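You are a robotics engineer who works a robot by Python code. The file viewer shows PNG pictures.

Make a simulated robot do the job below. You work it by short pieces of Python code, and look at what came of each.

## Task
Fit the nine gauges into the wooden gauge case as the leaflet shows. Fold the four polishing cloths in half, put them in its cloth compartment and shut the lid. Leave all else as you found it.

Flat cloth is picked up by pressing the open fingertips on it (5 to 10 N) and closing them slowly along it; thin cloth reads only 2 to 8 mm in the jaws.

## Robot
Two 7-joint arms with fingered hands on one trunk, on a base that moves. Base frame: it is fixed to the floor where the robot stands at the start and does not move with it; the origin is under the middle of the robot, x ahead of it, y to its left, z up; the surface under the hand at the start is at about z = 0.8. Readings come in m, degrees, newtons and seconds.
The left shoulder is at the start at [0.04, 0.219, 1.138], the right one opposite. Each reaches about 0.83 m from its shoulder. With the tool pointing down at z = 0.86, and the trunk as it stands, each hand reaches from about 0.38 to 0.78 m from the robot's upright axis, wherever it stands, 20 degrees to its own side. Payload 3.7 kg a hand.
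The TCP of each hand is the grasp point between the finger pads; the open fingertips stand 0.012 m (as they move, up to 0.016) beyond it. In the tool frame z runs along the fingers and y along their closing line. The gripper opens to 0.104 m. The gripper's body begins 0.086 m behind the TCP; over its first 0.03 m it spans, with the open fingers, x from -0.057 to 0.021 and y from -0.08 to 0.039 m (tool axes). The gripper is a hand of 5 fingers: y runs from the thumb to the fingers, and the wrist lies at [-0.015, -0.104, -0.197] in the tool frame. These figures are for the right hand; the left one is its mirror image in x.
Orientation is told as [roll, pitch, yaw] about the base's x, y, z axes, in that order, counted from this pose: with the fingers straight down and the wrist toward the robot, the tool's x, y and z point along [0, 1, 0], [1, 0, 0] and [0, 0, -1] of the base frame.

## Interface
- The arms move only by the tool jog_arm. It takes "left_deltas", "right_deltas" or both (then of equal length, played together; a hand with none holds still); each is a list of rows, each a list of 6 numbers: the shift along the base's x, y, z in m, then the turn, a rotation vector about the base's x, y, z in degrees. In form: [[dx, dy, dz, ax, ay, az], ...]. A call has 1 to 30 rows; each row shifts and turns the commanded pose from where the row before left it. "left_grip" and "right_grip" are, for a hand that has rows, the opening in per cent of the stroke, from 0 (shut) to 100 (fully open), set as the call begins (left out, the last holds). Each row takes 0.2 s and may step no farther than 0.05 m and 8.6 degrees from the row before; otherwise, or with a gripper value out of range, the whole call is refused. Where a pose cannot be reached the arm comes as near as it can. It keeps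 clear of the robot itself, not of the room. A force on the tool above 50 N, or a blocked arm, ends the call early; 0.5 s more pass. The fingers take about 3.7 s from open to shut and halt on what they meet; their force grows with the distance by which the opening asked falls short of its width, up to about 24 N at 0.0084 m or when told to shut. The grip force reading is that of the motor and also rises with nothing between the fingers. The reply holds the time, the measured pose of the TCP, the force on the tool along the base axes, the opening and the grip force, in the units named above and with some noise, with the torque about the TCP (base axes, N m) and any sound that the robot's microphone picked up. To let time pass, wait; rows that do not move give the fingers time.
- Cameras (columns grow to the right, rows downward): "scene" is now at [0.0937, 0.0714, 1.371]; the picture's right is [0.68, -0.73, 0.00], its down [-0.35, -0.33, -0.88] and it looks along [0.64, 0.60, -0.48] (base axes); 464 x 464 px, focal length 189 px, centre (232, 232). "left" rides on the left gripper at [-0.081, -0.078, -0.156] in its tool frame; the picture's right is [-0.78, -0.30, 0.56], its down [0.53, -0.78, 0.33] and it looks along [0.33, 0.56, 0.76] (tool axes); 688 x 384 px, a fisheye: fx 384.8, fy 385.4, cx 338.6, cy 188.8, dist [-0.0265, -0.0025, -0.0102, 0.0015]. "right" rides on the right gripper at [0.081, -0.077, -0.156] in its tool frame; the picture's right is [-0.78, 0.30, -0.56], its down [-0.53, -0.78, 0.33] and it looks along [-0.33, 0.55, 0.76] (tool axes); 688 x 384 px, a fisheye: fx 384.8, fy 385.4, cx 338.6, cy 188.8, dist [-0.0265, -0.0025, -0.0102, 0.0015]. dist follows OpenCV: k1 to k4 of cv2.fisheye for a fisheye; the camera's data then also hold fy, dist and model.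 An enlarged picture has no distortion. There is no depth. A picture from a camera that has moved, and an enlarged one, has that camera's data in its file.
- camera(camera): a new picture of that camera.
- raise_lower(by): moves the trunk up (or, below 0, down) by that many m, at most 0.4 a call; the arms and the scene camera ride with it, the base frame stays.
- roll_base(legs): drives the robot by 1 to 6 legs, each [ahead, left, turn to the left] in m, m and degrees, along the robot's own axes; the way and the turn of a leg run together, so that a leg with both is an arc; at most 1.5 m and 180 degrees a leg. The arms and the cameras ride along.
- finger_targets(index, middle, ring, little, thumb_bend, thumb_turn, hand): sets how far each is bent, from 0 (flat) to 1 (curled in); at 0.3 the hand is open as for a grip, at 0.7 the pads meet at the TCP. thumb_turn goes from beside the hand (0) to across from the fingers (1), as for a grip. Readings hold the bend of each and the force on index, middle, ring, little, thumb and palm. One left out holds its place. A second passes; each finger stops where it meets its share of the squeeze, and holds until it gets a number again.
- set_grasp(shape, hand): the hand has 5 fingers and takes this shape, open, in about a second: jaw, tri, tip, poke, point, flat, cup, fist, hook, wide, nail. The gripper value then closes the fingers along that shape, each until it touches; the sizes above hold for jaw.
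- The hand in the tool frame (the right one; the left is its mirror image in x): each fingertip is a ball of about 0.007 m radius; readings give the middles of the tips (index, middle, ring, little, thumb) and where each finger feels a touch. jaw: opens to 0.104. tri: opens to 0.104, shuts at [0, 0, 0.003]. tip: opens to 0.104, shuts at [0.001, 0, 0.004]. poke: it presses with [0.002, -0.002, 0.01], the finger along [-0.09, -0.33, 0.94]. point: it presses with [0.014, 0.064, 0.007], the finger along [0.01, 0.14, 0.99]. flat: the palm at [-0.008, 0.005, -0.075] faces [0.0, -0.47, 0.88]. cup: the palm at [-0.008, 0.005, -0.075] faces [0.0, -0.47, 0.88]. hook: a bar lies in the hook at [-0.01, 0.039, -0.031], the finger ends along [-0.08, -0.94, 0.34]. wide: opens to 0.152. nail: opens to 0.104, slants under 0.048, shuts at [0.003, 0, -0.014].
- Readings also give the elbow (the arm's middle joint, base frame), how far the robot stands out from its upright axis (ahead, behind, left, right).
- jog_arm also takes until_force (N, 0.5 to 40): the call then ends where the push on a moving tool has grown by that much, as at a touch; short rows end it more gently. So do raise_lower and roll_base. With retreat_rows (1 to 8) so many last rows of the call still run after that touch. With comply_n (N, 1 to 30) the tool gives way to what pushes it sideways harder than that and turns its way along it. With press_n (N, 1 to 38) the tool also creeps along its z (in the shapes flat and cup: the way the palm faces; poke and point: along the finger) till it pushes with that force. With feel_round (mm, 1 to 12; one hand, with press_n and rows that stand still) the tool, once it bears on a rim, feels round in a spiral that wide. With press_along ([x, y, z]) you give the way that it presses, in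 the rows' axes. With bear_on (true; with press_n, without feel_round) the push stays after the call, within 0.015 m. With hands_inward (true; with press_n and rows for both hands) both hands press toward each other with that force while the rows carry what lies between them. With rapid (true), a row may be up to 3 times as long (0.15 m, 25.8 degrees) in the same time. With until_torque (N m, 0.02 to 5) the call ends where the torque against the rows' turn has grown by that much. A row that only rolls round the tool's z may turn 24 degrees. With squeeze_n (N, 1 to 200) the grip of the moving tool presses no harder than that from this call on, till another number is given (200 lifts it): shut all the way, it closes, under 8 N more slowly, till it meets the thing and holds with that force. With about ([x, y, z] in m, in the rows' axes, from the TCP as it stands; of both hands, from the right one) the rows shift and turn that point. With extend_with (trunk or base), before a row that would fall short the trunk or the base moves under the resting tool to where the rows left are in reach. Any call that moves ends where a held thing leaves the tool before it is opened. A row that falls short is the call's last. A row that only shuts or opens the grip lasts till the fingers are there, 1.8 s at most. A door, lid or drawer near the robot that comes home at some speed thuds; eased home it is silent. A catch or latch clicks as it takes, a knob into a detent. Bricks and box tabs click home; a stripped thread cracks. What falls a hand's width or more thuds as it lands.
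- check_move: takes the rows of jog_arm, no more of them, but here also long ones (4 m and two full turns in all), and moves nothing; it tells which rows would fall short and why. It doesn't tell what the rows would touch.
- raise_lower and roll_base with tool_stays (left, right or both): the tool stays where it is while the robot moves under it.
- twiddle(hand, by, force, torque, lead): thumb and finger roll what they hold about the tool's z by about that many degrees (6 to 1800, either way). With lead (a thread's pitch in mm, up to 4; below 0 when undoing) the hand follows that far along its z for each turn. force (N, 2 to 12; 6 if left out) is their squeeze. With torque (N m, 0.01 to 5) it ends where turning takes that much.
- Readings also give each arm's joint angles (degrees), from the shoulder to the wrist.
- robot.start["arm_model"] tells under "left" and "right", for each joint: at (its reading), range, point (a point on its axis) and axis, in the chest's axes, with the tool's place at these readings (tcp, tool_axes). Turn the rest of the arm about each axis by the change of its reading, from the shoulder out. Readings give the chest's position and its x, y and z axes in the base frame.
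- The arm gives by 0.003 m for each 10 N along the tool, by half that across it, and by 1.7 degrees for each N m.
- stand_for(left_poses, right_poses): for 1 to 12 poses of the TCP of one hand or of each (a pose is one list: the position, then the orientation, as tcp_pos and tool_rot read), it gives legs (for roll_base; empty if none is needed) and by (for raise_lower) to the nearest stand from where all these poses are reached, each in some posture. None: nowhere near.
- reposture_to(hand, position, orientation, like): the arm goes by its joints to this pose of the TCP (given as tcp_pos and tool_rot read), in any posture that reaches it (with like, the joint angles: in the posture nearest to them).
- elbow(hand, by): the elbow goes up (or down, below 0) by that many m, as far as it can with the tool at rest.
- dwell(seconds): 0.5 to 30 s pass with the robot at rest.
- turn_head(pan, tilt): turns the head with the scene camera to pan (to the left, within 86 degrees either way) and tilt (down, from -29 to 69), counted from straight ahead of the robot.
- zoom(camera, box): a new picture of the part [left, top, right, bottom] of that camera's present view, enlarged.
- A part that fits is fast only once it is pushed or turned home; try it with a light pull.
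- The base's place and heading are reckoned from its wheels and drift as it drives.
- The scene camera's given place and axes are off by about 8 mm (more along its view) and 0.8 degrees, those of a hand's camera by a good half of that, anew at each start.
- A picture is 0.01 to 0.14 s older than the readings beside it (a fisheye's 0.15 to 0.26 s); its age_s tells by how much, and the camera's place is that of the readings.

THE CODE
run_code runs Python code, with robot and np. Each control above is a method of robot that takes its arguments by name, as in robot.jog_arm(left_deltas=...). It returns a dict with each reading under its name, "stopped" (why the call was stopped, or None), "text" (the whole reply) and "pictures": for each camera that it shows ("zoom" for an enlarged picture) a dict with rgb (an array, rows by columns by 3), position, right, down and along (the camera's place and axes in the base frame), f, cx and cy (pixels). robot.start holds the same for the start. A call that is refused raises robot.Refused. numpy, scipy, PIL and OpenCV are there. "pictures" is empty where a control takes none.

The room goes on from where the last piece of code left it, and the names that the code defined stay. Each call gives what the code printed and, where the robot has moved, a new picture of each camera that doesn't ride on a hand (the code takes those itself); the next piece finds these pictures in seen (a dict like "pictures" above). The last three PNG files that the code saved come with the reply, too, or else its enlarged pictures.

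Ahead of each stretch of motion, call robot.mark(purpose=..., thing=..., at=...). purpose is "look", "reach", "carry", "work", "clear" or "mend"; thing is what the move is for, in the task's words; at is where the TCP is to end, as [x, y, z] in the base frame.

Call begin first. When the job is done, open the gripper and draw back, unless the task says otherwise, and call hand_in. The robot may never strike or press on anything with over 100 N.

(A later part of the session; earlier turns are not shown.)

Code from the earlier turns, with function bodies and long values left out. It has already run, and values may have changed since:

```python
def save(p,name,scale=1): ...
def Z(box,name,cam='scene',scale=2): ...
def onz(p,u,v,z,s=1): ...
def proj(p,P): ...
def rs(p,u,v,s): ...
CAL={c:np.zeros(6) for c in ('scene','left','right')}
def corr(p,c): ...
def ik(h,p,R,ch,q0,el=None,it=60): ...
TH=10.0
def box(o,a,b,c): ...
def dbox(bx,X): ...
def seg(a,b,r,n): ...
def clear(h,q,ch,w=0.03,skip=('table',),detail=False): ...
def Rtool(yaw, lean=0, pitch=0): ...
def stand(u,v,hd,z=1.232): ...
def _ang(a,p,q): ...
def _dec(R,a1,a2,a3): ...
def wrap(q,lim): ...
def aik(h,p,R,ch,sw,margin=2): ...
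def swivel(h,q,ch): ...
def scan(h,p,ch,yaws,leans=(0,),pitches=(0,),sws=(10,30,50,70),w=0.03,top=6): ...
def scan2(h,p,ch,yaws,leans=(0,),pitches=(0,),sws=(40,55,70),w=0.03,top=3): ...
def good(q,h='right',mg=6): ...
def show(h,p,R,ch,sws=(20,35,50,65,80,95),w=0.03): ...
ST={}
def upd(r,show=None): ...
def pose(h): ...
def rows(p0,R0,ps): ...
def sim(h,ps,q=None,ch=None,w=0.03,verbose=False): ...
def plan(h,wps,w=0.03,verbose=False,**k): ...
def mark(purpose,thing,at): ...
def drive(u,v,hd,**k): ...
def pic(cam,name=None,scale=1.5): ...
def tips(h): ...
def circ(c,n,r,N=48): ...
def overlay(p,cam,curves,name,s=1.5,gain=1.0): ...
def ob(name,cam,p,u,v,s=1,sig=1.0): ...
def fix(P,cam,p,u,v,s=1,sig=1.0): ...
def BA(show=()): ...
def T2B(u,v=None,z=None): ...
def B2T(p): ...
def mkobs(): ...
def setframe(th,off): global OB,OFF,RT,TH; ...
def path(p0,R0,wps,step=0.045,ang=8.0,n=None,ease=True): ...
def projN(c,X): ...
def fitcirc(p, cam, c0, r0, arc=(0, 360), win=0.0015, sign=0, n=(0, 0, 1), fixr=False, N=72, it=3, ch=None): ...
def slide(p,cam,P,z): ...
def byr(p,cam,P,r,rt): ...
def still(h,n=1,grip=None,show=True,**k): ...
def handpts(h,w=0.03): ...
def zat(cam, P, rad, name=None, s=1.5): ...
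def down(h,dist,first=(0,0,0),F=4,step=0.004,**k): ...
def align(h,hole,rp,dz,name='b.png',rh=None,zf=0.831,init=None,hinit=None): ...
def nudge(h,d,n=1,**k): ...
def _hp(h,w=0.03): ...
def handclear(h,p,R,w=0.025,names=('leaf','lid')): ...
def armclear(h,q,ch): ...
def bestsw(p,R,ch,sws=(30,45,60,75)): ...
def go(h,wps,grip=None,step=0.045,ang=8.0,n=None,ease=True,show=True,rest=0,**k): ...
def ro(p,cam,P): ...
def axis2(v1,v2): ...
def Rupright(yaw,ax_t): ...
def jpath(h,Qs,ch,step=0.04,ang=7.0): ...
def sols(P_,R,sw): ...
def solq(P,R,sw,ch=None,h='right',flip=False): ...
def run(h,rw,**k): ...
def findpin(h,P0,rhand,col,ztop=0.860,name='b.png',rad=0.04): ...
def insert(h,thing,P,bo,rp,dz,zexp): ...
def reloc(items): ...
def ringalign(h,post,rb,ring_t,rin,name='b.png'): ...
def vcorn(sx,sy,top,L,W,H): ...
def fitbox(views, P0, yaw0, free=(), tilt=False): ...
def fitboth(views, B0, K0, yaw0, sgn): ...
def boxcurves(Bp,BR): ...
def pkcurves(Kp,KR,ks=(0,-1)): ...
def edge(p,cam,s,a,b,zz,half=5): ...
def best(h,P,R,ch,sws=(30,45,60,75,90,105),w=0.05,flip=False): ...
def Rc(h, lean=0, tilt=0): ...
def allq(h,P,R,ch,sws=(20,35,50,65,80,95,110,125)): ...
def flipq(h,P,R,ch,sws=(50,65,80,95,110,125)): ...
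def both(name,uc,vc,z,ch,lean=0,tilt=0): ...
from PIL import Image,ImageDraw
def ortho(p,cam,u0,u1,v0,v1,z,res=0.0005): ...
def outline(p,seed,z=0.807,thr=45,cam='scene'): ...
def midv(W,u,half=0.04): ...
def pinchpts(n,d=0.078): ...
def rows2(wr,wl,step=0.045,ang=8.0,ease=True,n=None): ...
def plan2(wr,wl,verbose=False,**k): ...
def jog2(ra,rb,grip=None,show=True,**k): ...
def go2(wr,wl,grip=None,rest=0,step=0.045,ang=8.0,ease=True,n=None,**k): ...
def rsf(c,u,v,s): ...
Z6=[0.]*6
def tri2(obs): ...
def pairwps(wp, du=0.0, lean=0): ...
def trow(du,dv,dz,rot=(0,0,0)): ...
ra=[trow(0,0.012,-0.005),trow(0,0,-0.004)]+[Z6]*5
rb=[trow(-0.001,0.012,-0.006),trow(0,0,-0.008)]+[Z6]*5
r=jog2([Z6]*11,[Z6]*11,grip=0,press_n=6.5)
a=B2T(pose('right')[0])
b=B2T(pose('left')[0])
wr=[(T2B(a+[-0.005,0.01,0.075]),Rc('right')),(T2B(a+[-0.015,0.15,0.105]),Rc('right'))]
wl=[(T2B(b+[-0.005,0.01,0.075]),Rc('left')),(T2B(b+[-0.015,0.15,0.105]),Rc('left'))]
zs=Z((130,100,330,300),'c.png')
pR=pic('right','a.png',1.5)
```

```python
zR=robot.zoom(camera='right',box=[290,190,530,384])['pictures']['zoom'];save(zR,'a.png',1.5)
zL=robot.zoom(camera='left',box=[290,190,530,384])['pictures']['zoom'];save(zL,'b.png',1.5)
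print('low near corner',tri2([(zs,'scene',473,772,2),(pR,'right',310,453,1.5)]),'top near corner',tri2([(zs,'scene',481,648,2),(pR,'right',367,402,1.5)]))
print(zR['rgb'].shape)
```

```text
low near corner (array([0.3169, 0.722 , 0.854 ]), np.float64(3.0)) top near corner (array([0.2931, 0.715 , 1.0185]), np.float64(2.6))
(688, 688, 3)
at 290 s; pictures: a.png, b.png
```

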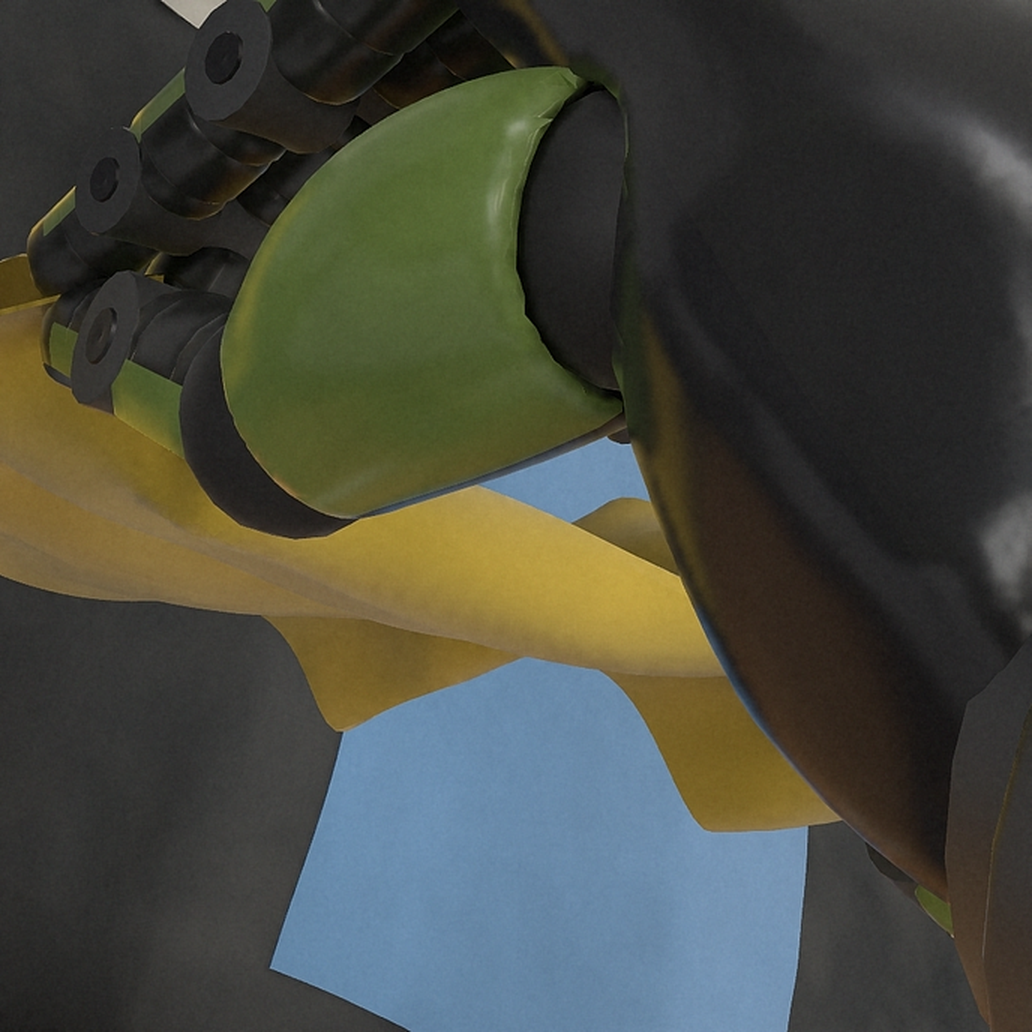

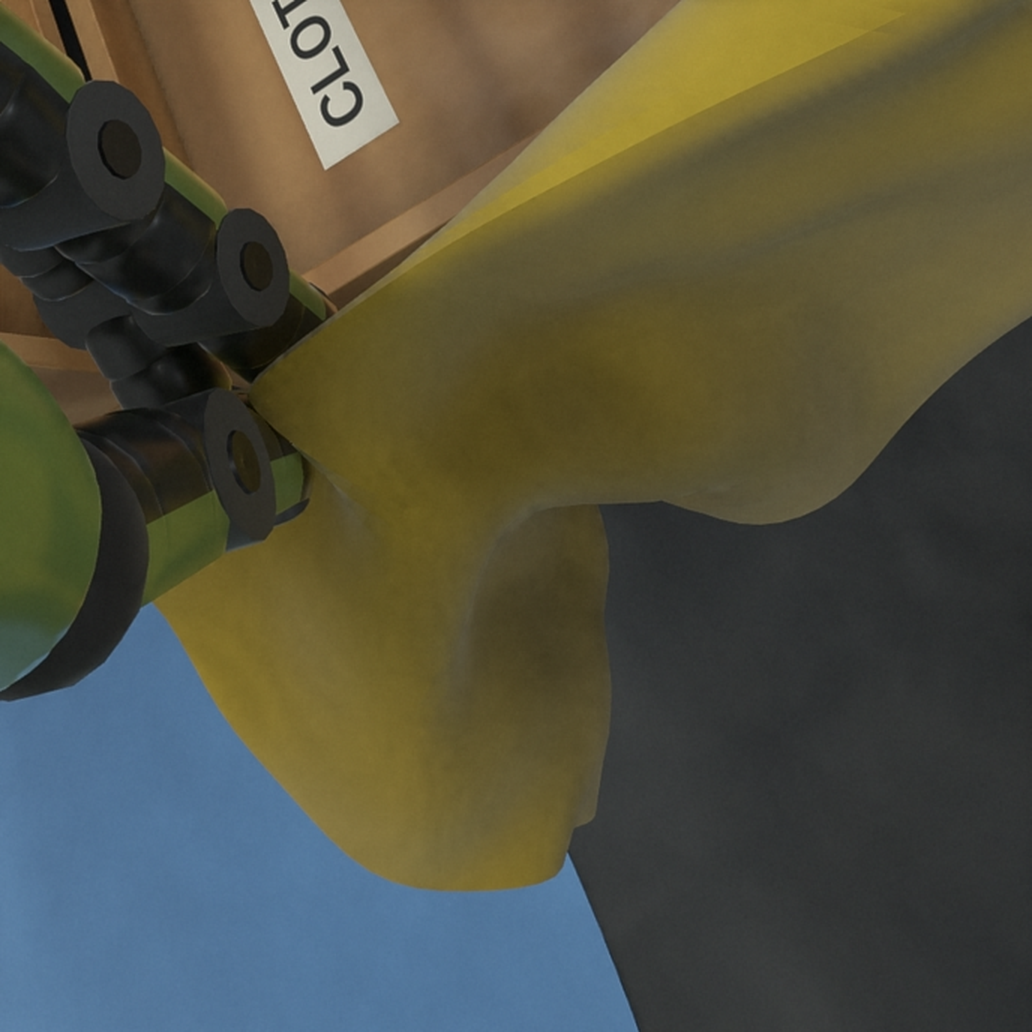

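```python
wp=[(0.415,0.86,1.035,0),(0.42,0.925,1.005,0),(0.415,0.915,0.965,0),(0.40,0.84,0.90,0),(0.388,0.77,0.86,0),(0.383,0.735,0.835,0)]
wr,wl=pairwps(wp,0.004);plan2(wr,wl,step=0.03,verbose=True)
```

```text
0 [0.3176 0.7539 1.0439] [ 99.   3. -75. 100. 108. -67. -10.] 94 0.281 lid/hand 0.0
1 [0.3199 0.7828 1.0428] [ 99.  -1. -76.  96. 107. -66.  -9.] 93 0.283 lid/arm 0.0
2 [0.3222 0.8118 1.0409] [100.  -6. -77.  92. 106. -65.  -9.] 92 0.284 lid/arm 0.0
3 [0.3245 0.8406 1.038 ] [101. -11. -77.  87. 105. -64.  -9.] 91 0.286 lid/arm 0.0
4 [0.3267 0.8694 1.034 ] [101. -16. -78.  82. 105. -64.  -9.] 90 0.288 lid/arm 0.0
5 [0.3288 0.8973 1.0262] [101. -21. -79.  77. 104. -63. -10.] 90 0.291 lid/arm 0.0
6 [0.3307 0.9222 1.0118] [101. -22. -82.  72. 105. -60. -11.] 88 0.275 lid/arm 0.0378
7 [0.3287 0.9207 0.9838] [ 99. -22. -85.  74. 104. -56. -11.] 86 0.275 lid/arm 0.0311
8 [0.3245 0.9101 0.9572] [ 97. -22. -89.  78. 102. -53.  -9.] 85 0.282 lid/arm 0.0087
9 [0.3201 0.8905 0.9362] [ 96. -19. -91.  84. 100. -51.  -8.] 84 0.277 table/arm 0.0
10 [0.3159 0.8674 0.9191] [ 94. -15. -93.  89.  98. -49.  -6.] 84 0.266 table/arm 0.0
11 [0.3116 0.8434 0.9032] [ 93. -11. -96.  94.  96. -47.  -6.] 83 0.25 table/arm 0.0
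12 [0.3072 0.819  0.888 ] [ 92.  -6. -98.  99.  94. -45.  -5.] 83 0.235 table/arm 0.0
13 [0.3028 0.7936 0.8745] [ 92.  -2. -99. 103.  93. -44.  -5.] 83 0.222 table/arm 0.0
14 [0.2988 0.7687 0.86  ] [  90.    2. -101.  106.   91.  -42.   -6.] 82 0.207 table/arm 0.0
15 [0.2953 0.745  0.8435] [  89.    6. -103.  109.   89.  -41.   -8.] 82 0.191 table/arm 0.0
16 [0.2939 0.7346 0.8357] [  88.    8. -104.  110.   89.  -40.   -9.] 82 0.183 table/arm 0.0
sim worst (np.float64(0.183), 'table/arm', 16) err 0.0378 end q [  88.    8. -104.  110.   89.  -40.   -9.] sw 82 rows 17
0 [0.4925 0.7545 1.0426] [ 67.  47. -31. 101.  97. -99. -22.] 131 0.117 lid/hand 0.0
1 [0.496  0.7834 1.0415] [  65.   51.  -28.  101.   99. -100.  -25.] 131 0.134 lid/hand 0.0
2 [0.4993 0.8123 1.0396] [  63.   55.  -26.  100.  101. -101.  -29.] 130 0.155 lid/hand 0.0
3 [0.5023 0.8411 1.0367] [  60.   59.  -24.   99.  103. -101.  -33.] 130 0.178 lid/hand 0.0
4 [0.5049 0.8698 1.0328] [  58.   62.  -22.   97.  105. -102.  -38.] 128 0.189 table/arm 0.0
5 [0.5071 0.8978 1.025 ] [  54.   66.  -20.   95.  107. -102.  -42.] 127 0.191 table/arm 0.0
6 [0.5089 0.9228 1.0107] [  49.   69.  -18.   94.  108. -100.  -48.] 123 0.193 table/arm 0.0
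7 [0.5069 0.9215 0.9827] [ 42.  71. -17.  96. 108. -95. -50.] 119 0.189 table/arm 0.0
8 [0.5026 0.9109 0.956 ] [ 37.  71. -17.  98. 108. -91. -51.] 116 0.183 table/arm 0.0
9 [0.4982 0.8914 0.935 ] [ 35.  70. -18. 101. 106. -87. -49.] 114 0.173 table/arm 0.0
10 [0.494  0.8682 0.9179] [ 34.  68. -20. 104. 103. -84. -46.] 114 0.162 table/arm 0.0
11 [0.4898 0.8442 0.902 ] [ 34.  65. -22. 106.  99. -82. -44.] 115 0.149 table/arm 0.0
12 [0.4853 0.8198 0.8867] [ 35.  62. -25. 107.  95. -81. -41.] 116 0.136 table/arm 0.0
13 [0.4809 0.7944 0.8732] [ 35.  58. -27. 108.  91. -79. -38.] 117 0.124 table/arm 0.0
14 [0.4769 0.7695 0.8588] [ 36.  54. -30. 109.  87. -78. -35.] 119 0.111 table/arm 0.0
15 [0.4735 0.7458 0.8422] [ 36.  51. -33. 109.  83. -77. -34.] 120 0.098 table/arm 0.0
16 [0.4721 0.7354 0.8343] [ 36.  49. -34. 108.  82. -76. -33.] 121 0.092 table/arm 0.0
sim worst (np.float64(0.092), 'table/arm', 16) err 0.0 end q [ 36.  49. -34. 108.  82. -76. -33.] sw 121 rows 17
right hand would fall short: row 7 (row 7: joint 2 at its end (1 is at the shoulder); short by 0.01 m and 0.0 degrees; another posture of the arm reaches the last pose; with extend_with the robot looks for a place from which the rows are in reach)
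left fingertips at the last pose, as now bent (base frame): [[0.355, 0.822, 0.831], [0.373, 0.823, 0.83], [0.389, 0.834, 0.901], [0.4, 0.837, 0.905], [0.363, 0.835, 0.831]]
right fingertips at the last pose, as now bent (base frame): [[0.181, 0.792, 0.833], [0.199, 0.795, 0.833], [0.215, 0.795, 0.902], [0.227, 0.795, 0.907], [0.189, 0.786, 0.834]]
at 290 s; pictures: scene
```

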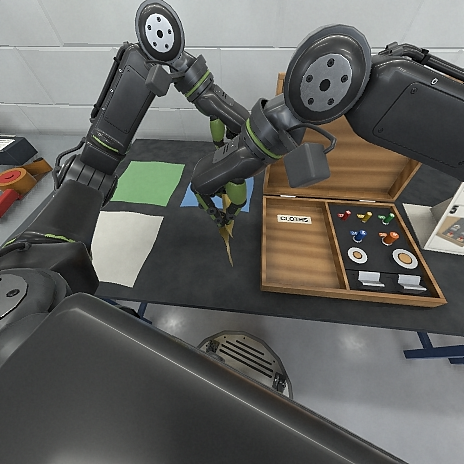

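```python
def epi(pA,camA,u,v,s,pB,camB,sB,zs_):
    o,d=rs(corr(pA,CAL[camA]),u,v,s)
    for z in zs_:
        X=o+d*(z-o[2])/d[2]; print('  ',B2T(X),((proj(corr(pB,CAL[camB]),X)+.5)*sB-.5).round(0))
for uv in ((340,730),(705,830),(625,498),(265,617)):
    print(uv);epi(zR,'right',*uv,1.5,zL,'left',1.5,(0.84,0.87,0.9,0.93,0.96,0.99,1.02))
```

```text
(340, 730)
   [0.5315 0.7485 0.84  ] [521. 617.]
   [0.5077 0.7407 0.87  ] [547. 536.]
   [0.484  0.7328 0.9   ] [578. 441.]
   [0.4602 0.7249 0.93  ] [615. 326.]
   [0.4365 0.7171 0.96  ] [661. 185.]
   [0.4128 0.7092 0.99  ] [718.   9.]
   [0.389  0.7013 1.02  ] [ 792. -219.]
(705, 830)
   [0.7044 0.7755 0.84  ] [ 32. 963.]
   [0.6664 0.7654 0.87  ] [ 57. 890.]
   [0.6284 0.7553 0.9   ] [ 87. 803.]
   [0.5904 0.7452 0.93  ] [124. 699.]
   [0.5524 0.7351 0.96  ] [168. 570.]
   [0.5144 0.725  0.99  ] [224. 409.]
   [0.4764 0.7149 1.02  ] [297. 199.]
(625, 498)
   [0.6433 0.8763 0.84  ] [ 340. 1385.]
   [0.6104 0.8579 0.87  ] [ 370. 1292.]
   [0.5774 0.8395 0.9   ] [ 405. 1181.]
   [0.5444 0.8211 0.93  ] [ 448. 1048.]
   [0.5115 0.8027 0.96  ] [500. 885.]
   [0.4785 0.7843 0.99  ] [565. 681.]
   [0.4456 0.7659 1.02  ] [649. 419.]
(265, 617)
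   [0.4935 0.7687 0.84  ] [700. 637.]
   [0.4729 0.7592 0.87  ] [727. 550.]
   [0.4523 0.7497 0.9   ] [759. 447.]
   [0.4317 0.7401 0.93  ] [797. 324.]
   [0.4111 0.7306 0.96  ] [844. 173.]
   [0.3905 0.7211 0.99  ] [904. -16.]
   [0.3699 0.7115 1.02  ] [ 980. -260.]
at 290 s; pictures: none, as the robot has not moved
```

```python
mark('mend','yellow polishing cloth: spread it flat on the table',T2B(0.295,0.735,0.835))
x,y,h0=ST['robot x, y, heading'];drive(0.004,0.77,h0-TH)
wp=[(0.42,0.90,1.03,0),(0.422,0.945,1.0,0),(0.418,0.925,0.955,0),(0.402,0.845,0.895,0),(0.39,0.775,0.862,0),(0.384,0.74,0.845,0)]
wr,wl=pairwps(wp,0.004);plan2(wr,wl,step=0.03)
```

```text
base [0.0002 0.7674] -18.54002681180288 t 291.9
sim worst (np.float64(0.193), 'table/arm', 14) err 0.0 end q [ 83.  22. -97. 116.  91. -49. -19.] sw 90 rows 15
sim worst (np.float64(0.083), 'table/arm', 14) err 0.0 end q [ 44.  39. -40. 105.  75. -78. -25.] sw 126 rows 15
every row is in reach
left fingertips at the last pose, as now bent (base frame): [[0.356, 0.828, 0.841], [0.374, 0.829, 0.84], [0.389, 0.839, 0.911], [0.401, 0.842, 0.915], [0.364, 0.84, 0.841]]
right fingertips at the last pose, as now bent (base frame): [[0.181, 0.797, 0.842], [0.199, 0.8, 0.842], [0.215, 0.801, 0.911], [0.227, 0.801, 0.916], [0.189, 0.791, 0.843]]
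at 293 s; pictures: scene
```

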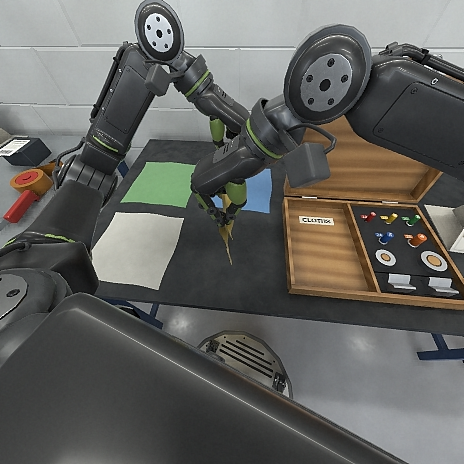

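```python
go2(wr,wl,step=0.025,rest=2)
zs=Z((150,170,300,320),'c.png');pR=pic('right','a.png',1.5);pL=pic('left','b.png',1.5)
```

```text
right T [0.2954 0.7401 0.8457] rot [0.2, 0.3, 99.7] F [0.6, 0.1, 0.0] w 0.0 gf 20.2 ff [0.1, 0.0, 0.1, 0.1, 0.0, 0.1] q [85.1, 21.5, -99.2, 115.7, 92.1, -46.7, -18.4] sw 87
left T [0.4732 0.7407 0.8444] rot [0.3, -0.1, -80.3] F [-1.1, -0.7, 1.2] w 0.0 gf 24.2 ff [0.1, 0.1, 0.0, 0.0, 0.0, 0.1] q [43.6, 39.0, -40.1, 105.5, 74.6, -78.3, -25.4] sw 126
>> None ["left joints allow a turn about the tool's z of: [160.0, -90.0]", "right joints allow a turn about the tool's z of: [160.0, -170.0]"]
at 301 s; pictures: scene, c.png, a.png, b.png
```

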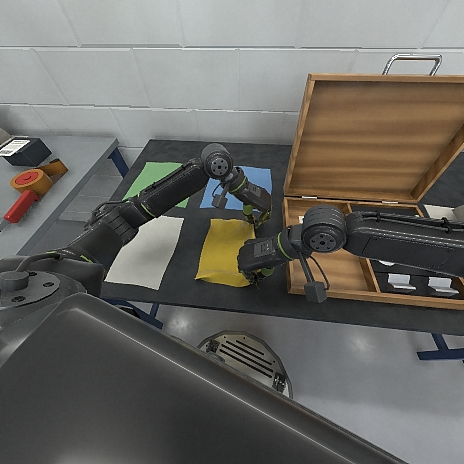

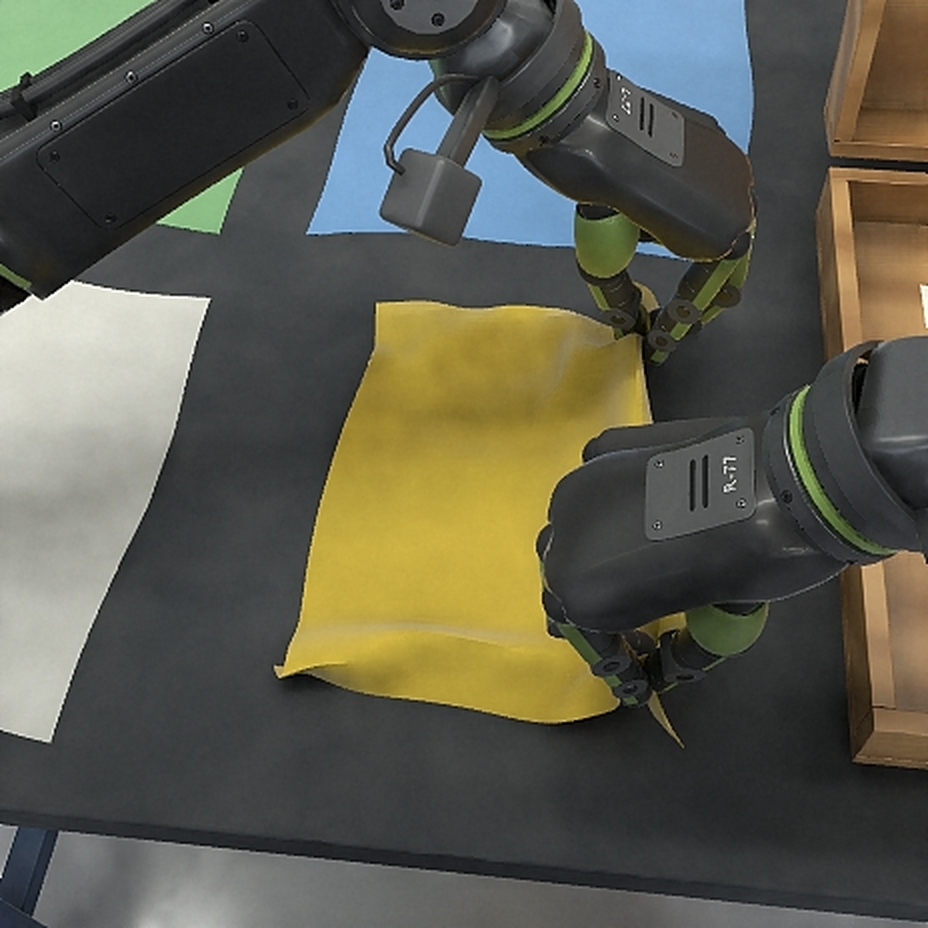

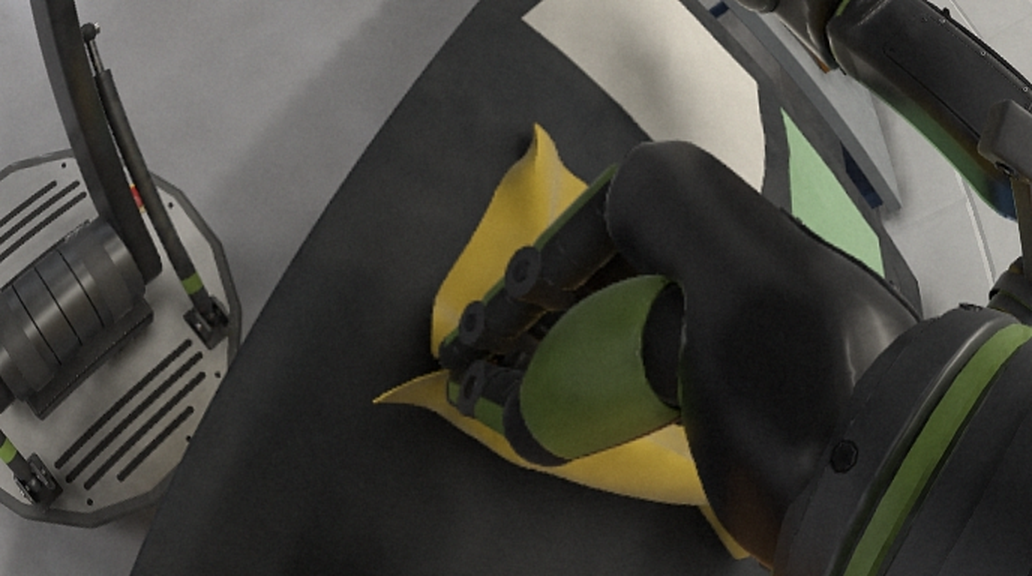

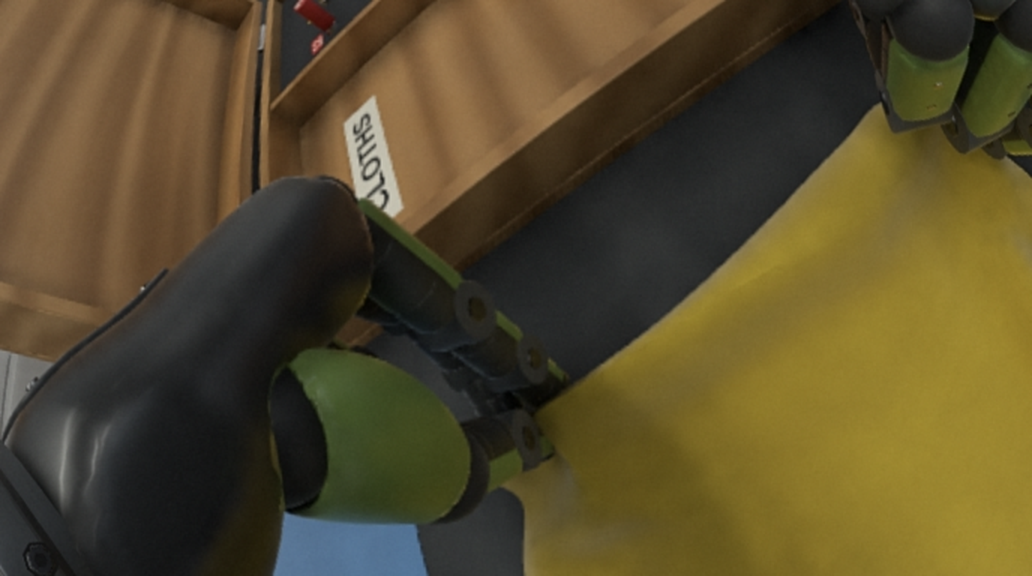

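```python
im=ortho(zs,'scene',0.24,0.56,0.66,0.98,0.807,0.0004);Image.fromarray(im).save('c.png')
z2=Z((200,205,275,245),'a.png');zL=robot.zoom(camera='left',box=[280,224,440,384])['pictures']['zoom'];save(zL,'b.png',1.2)
c=corr(zs,CAL['scene']);print(B2T(onz(c,377,303,0.807,2)),B2T(onz(c,277,672,0.815,2)),B2T(onz(c,853,737,0.843,2)))
```

```text
[0.5091 0.8864 0.807 ] [0.2919 0.895  0.815 ] [0.2756 0.6531 0.843 ]
at 301 s; pictures: c.png, a.png, b.png
```

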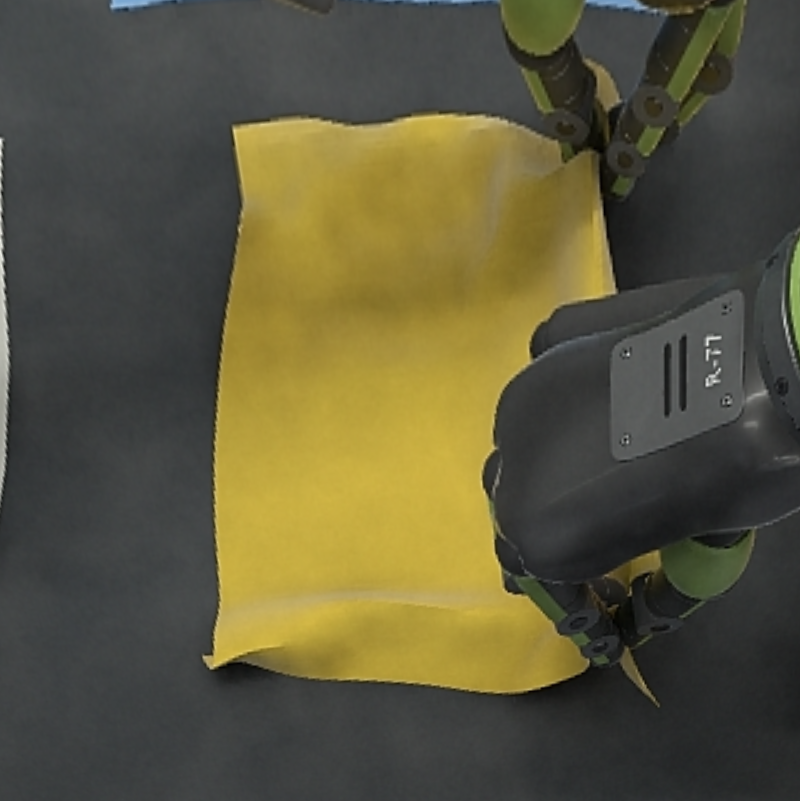

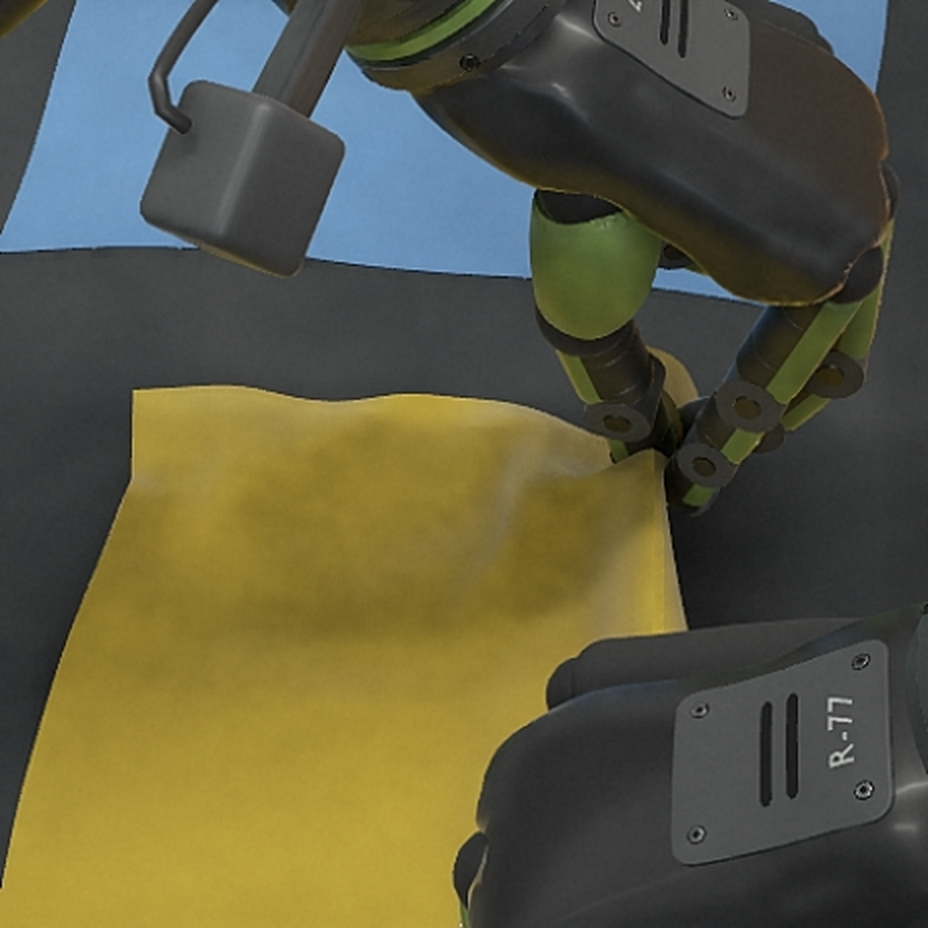

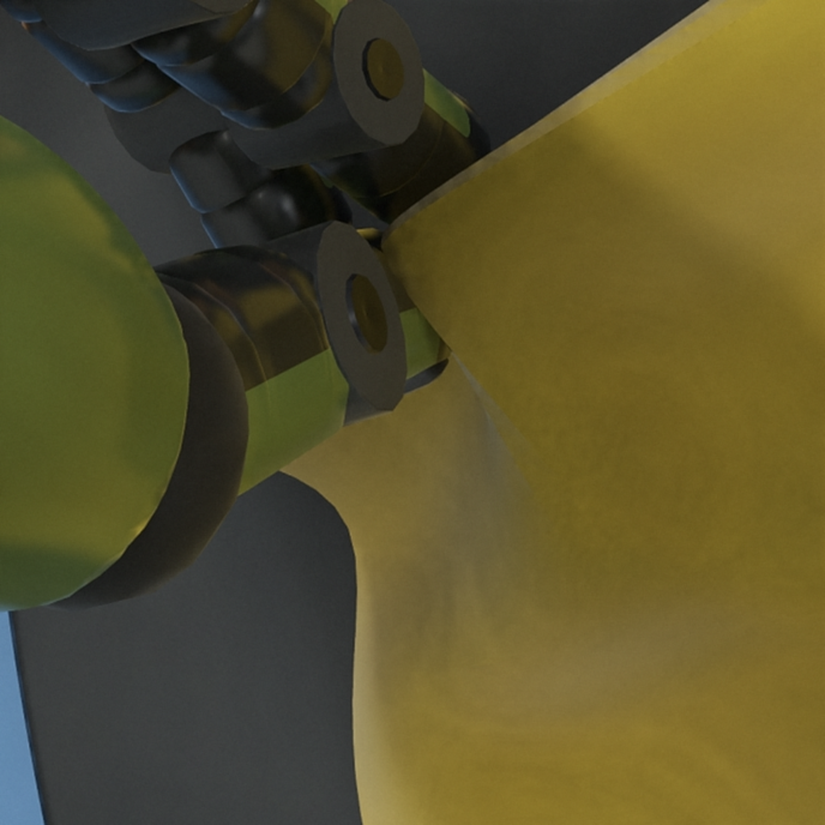

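```python
ra=[trow(0,0.002,-0.008),trow(0,0.003,-0.009),trow(0,0.002,-0.007)]+[Z6]*3; rb=[trow(0,0.002,-0.009),trow(0,0.003,-0.01),trow(0,0.002,-0.009)]+[Z6]*3
r=jog2(ra,rb,press_n=4)
zR=zat('right',pose('right')[0],0.08,'a.png',1.2)
r=jog2([Z6]*11,[Z6]*11,grip=60,press_n=4)
zs=Z((170,180,290,300),'c.png');zL=zat('left',pose('left')[0],0.09,'b.png',1.2);zR=zat('right',pose('right')[0],0.09,'a.png',1.2)
```

```text
right T [0.2961 0.7475 0.8173] rot [-0.2, -0.2, 99.8] F [0.5, -0.4, 2.9] w 0.0 gf 19.8 ff [0.0, 0.1, 0.0, 0.0, 0.1, 0.0] q [81.7, 20.1, -101.3, 113.8, 87.9, -44.4, -18.6] sw 88
left T [0.4732 0.7482 0.8253] rot [0.3, -0.1, -80.2] F [-0.4, -0.8, 1.6] w 0.0 gf 23.6 ff [0.0, 0.0, 0.0, 0.0, 0.1, 0.0] q [41.0, 40.1, -40.2, 105.2, 74.1, -76.1, -27.5] sw 125
>> None ["left joints allow a turn about the tool's z of: [160.0, -100.0]", "right joints allow a turn about the tool's z of: [160.0, -170.0]"]
right T [0.2954 0.7474 0.813 ] rot [-0.1, 0.1, 99.7] F [-0.7, 0.0, 5.2] w 0.0518 gf 0.4 ff [0.0, 0.1, 0.0, 0.1, 0.0, 0.1] q [81.2, 19.9, -101.6, 113.5, 87.4, -44.4, -18.5] sw 88
left T [0.4728 0.7476 0.8169] rot [0.3, -0.1, -80.2] F [-0.2, -0.7, 1.4] w 0.0617 gf 0.0 ff [0.0, 0.0, 0.0, 0.0, 0.0, 0.0] q [40.2, 39.9, -40.6, 104.5, 73.5, -75.2, -28.2] sw 125
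>> None ["left joints allow a turn about the tool's z of: [160.0, -100.0]", "right joints allow a turn about the tool's z of: [160.0, -170.0]"]
at 306 s; pictures: scene, c.png, b.png, a.png
```

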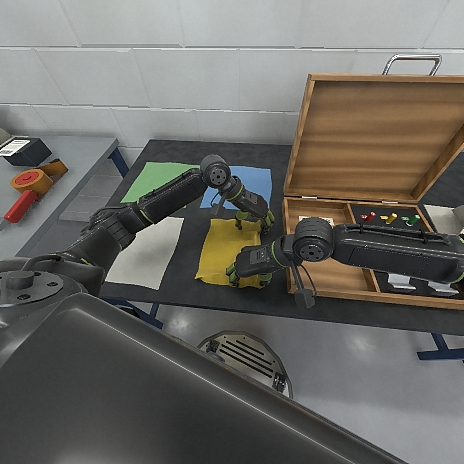

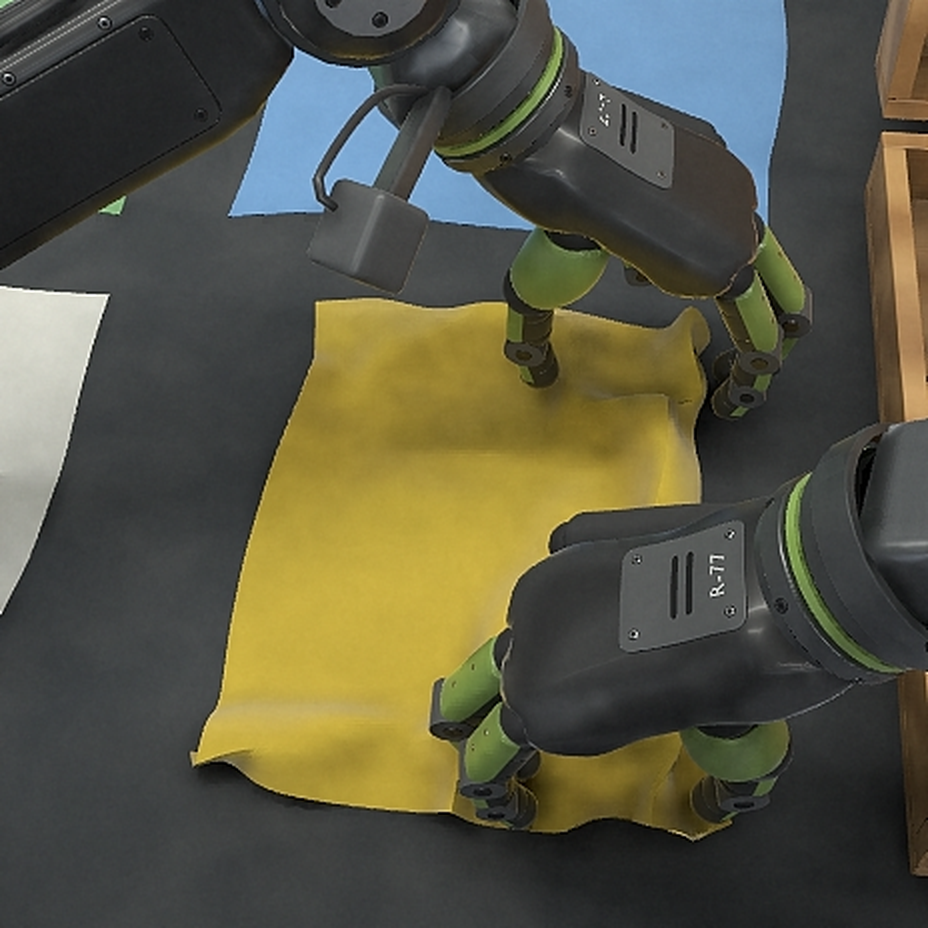

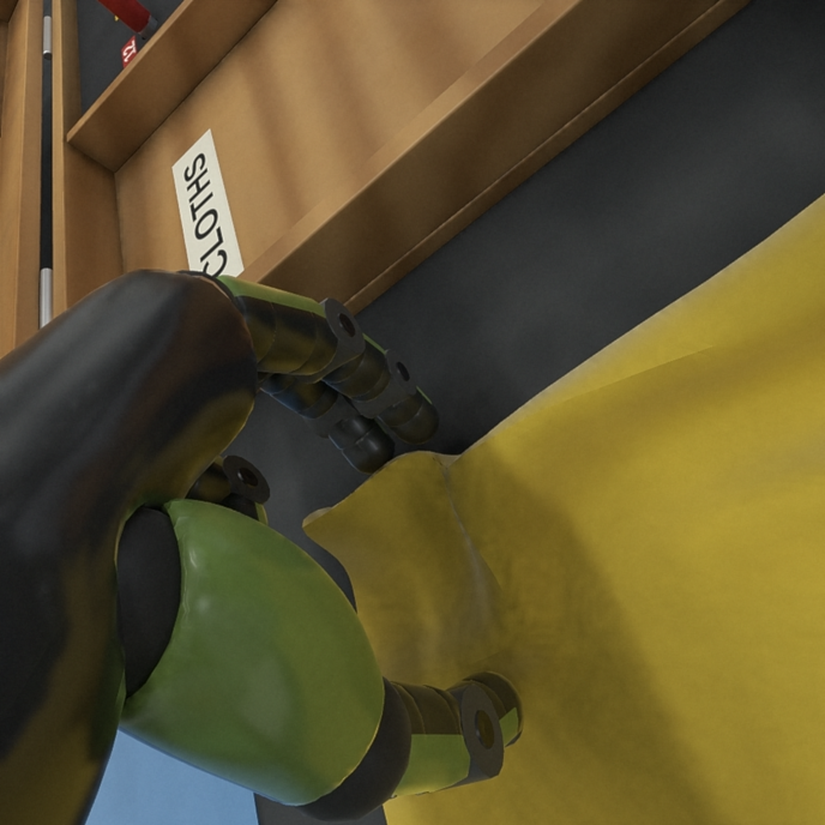

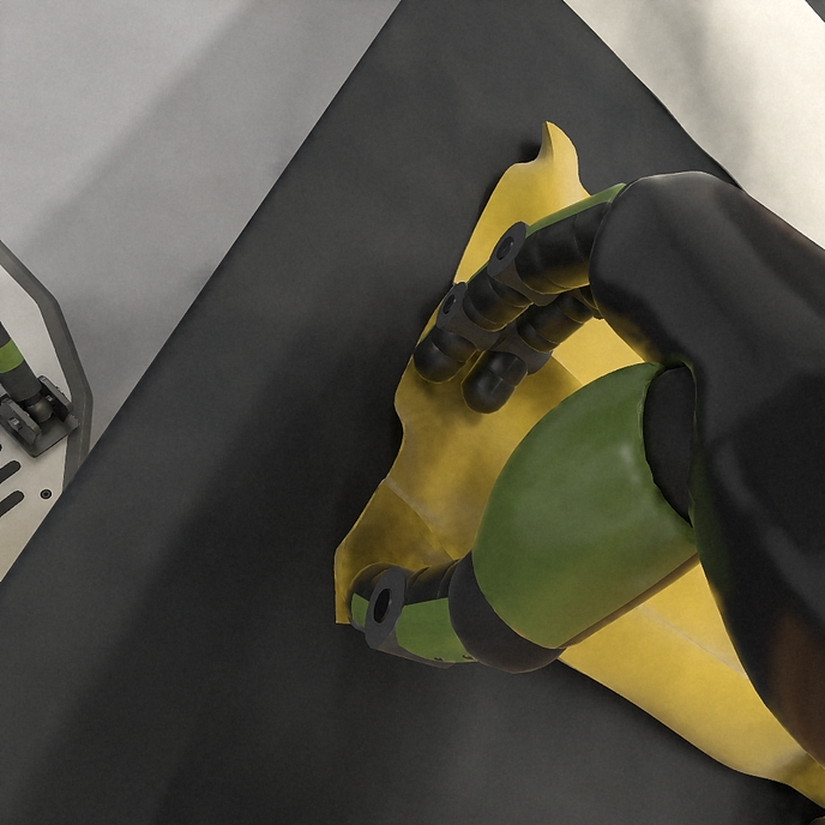

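```python
a=B2T(pose('right')[0]);b=B2T(pose('left')[0])
mark('mend','yellow polishing cloth: let go',T2B(a+[0,-0.05,0.1]))
wr=[(T2B(a+[0,0,0.03]),Rc('right')),(T2B(a+[0.0,-0.06,0.10]),Rc('right'))]
wl=[(T2B(b+[0,0,0.03]),Rc('left')),(T2B(b+[0.0,0.02,0.10]),Rc('left'))]
go2(wr,wl,step=0.03,rest=2)
zs=Z((180,200,280,300),'c.png');zL=zat('left',T2B(0.47,0.78,0.81),0.11,'b.png',1.4);zR=zat('right',T2B(0.36,0.78,0.81),0.15,'a.png',1.4)
```

```text
right T [0.2951 0.6871 0.9114] rot [0.0, -0.1, 99.8] F [0.0, 0.0, 0.3] w 0.0597 gf 0.1 ff [0.1, 0.0, 0.0, 0.0, 0.0, 0.1] q [90.0, 31.9, -91.5, 119.8, 104.4, -54.4, -25.9] sw 89
left T [0.4738 0.7682 0.9172] rot [-0.4, 0.2, -80.3] F [0.0, -0.7, 1.1] w 0.0617 gf 0.1 ff [0.1, 0.0, 0.0, 0.1, 0.0, 0.0] q [50.3, 42.6, -35.6, 108.4, 82.9, -86.4, -21.8] sw 127
>> None ["left joints allow a turn about the tool's z of: [160.0, -170.0]", "right joints allow a turn about the tool's z of: [160.0, -170.0]"]
at 308 s; pictures: scene, c.png, b.png, a.png
```

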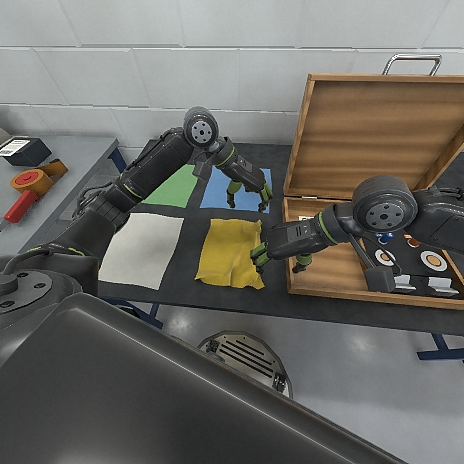

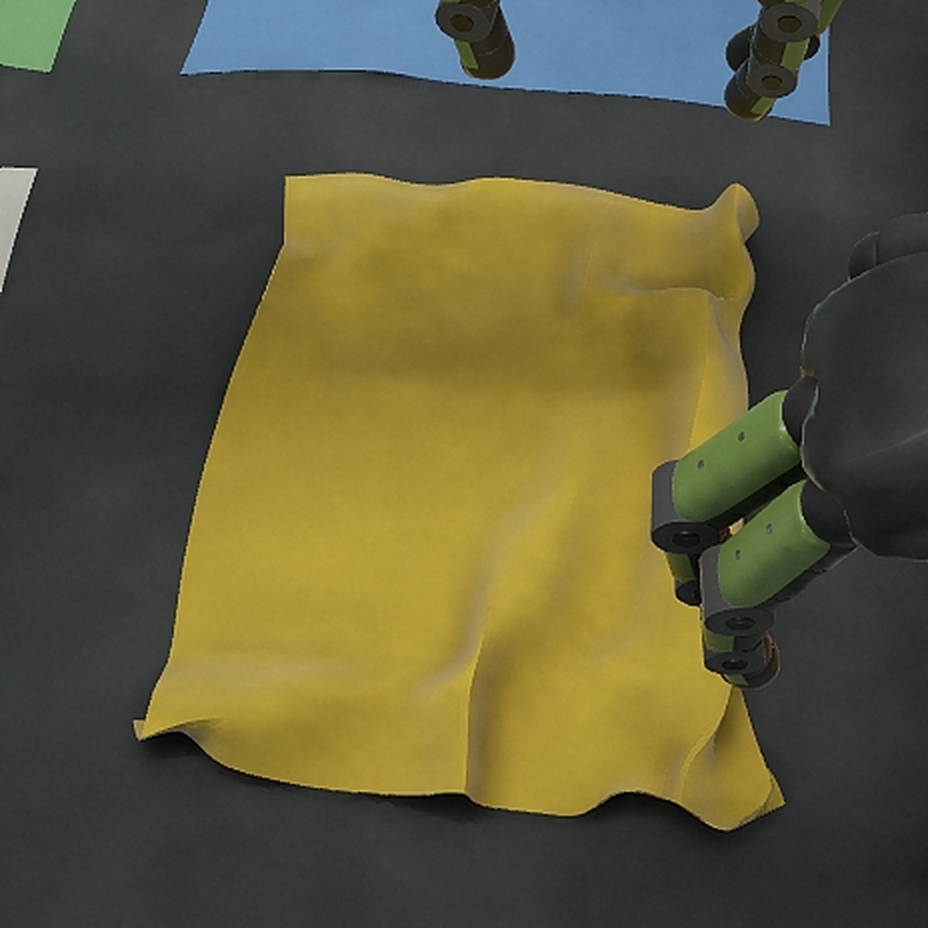

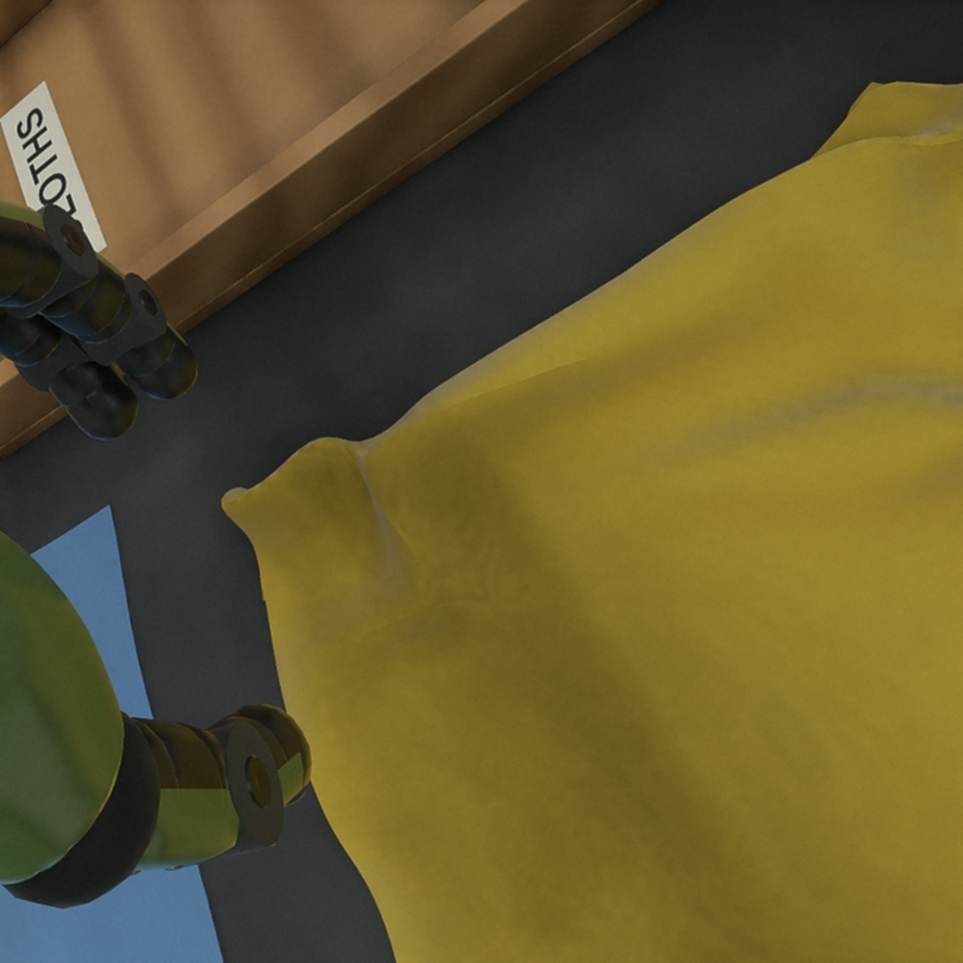

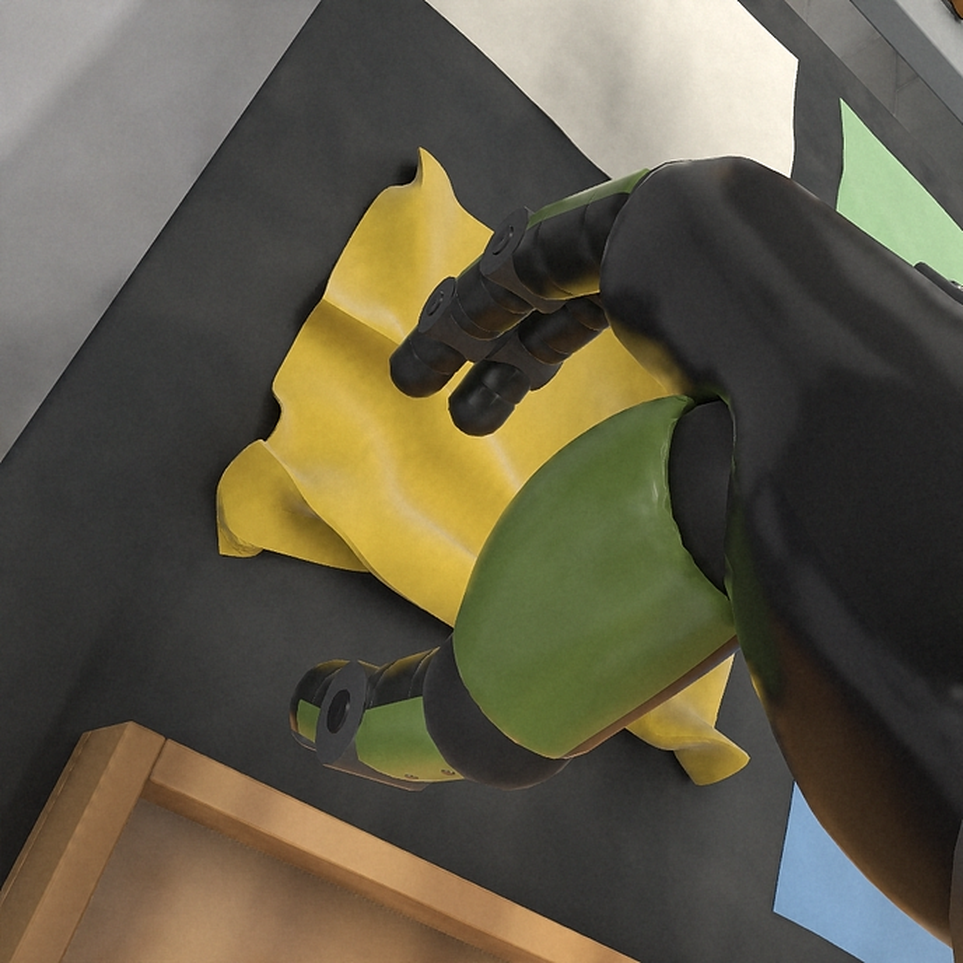

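```python
def omap(p,u0,u1,v0,v1,z,name,res=0.0004,cam='scene',pts=()):
    im=Image.fromarray(ortho(p,cam,u0,u1,v0,v1,z,res));d=ImageDraw.Draw(im)
    for u in np.arange(np.ceil(u0*50)/50,u1,0.02):
        y=(u1-u)/res;d.line([(0,y),(12,y)],fill='red');d.text((14,y-5),'%.2f'%u,fill='red')
        for v in np.arange(np.ceil(v0*50)/50,v1,0.02): x=(v1-v)/res;d.ellipse([x-1,y-1,x+1,y+1],fill='red')
    for v in np.arange(np.ceil(v0*50)/50,v1,0.02):
        x=(v1-v)/res;d.line([(x,0),(x,12)],fill='red');d.text((x-10,14),'%.2f'%v,fill='red')
    for u,v in pts: x=(v1-v)/res;y=(u1-u)/res;d.ellipse([x-.007/res,y-.007/res,x+.007/res,y+.007/res],outline='blue')
    im.save(name)
omap(zs,0.25,0.56,0.66,0.94,0.81,'c.png',0.00033)
```

```text
at 308 s; pictures: c.png
```

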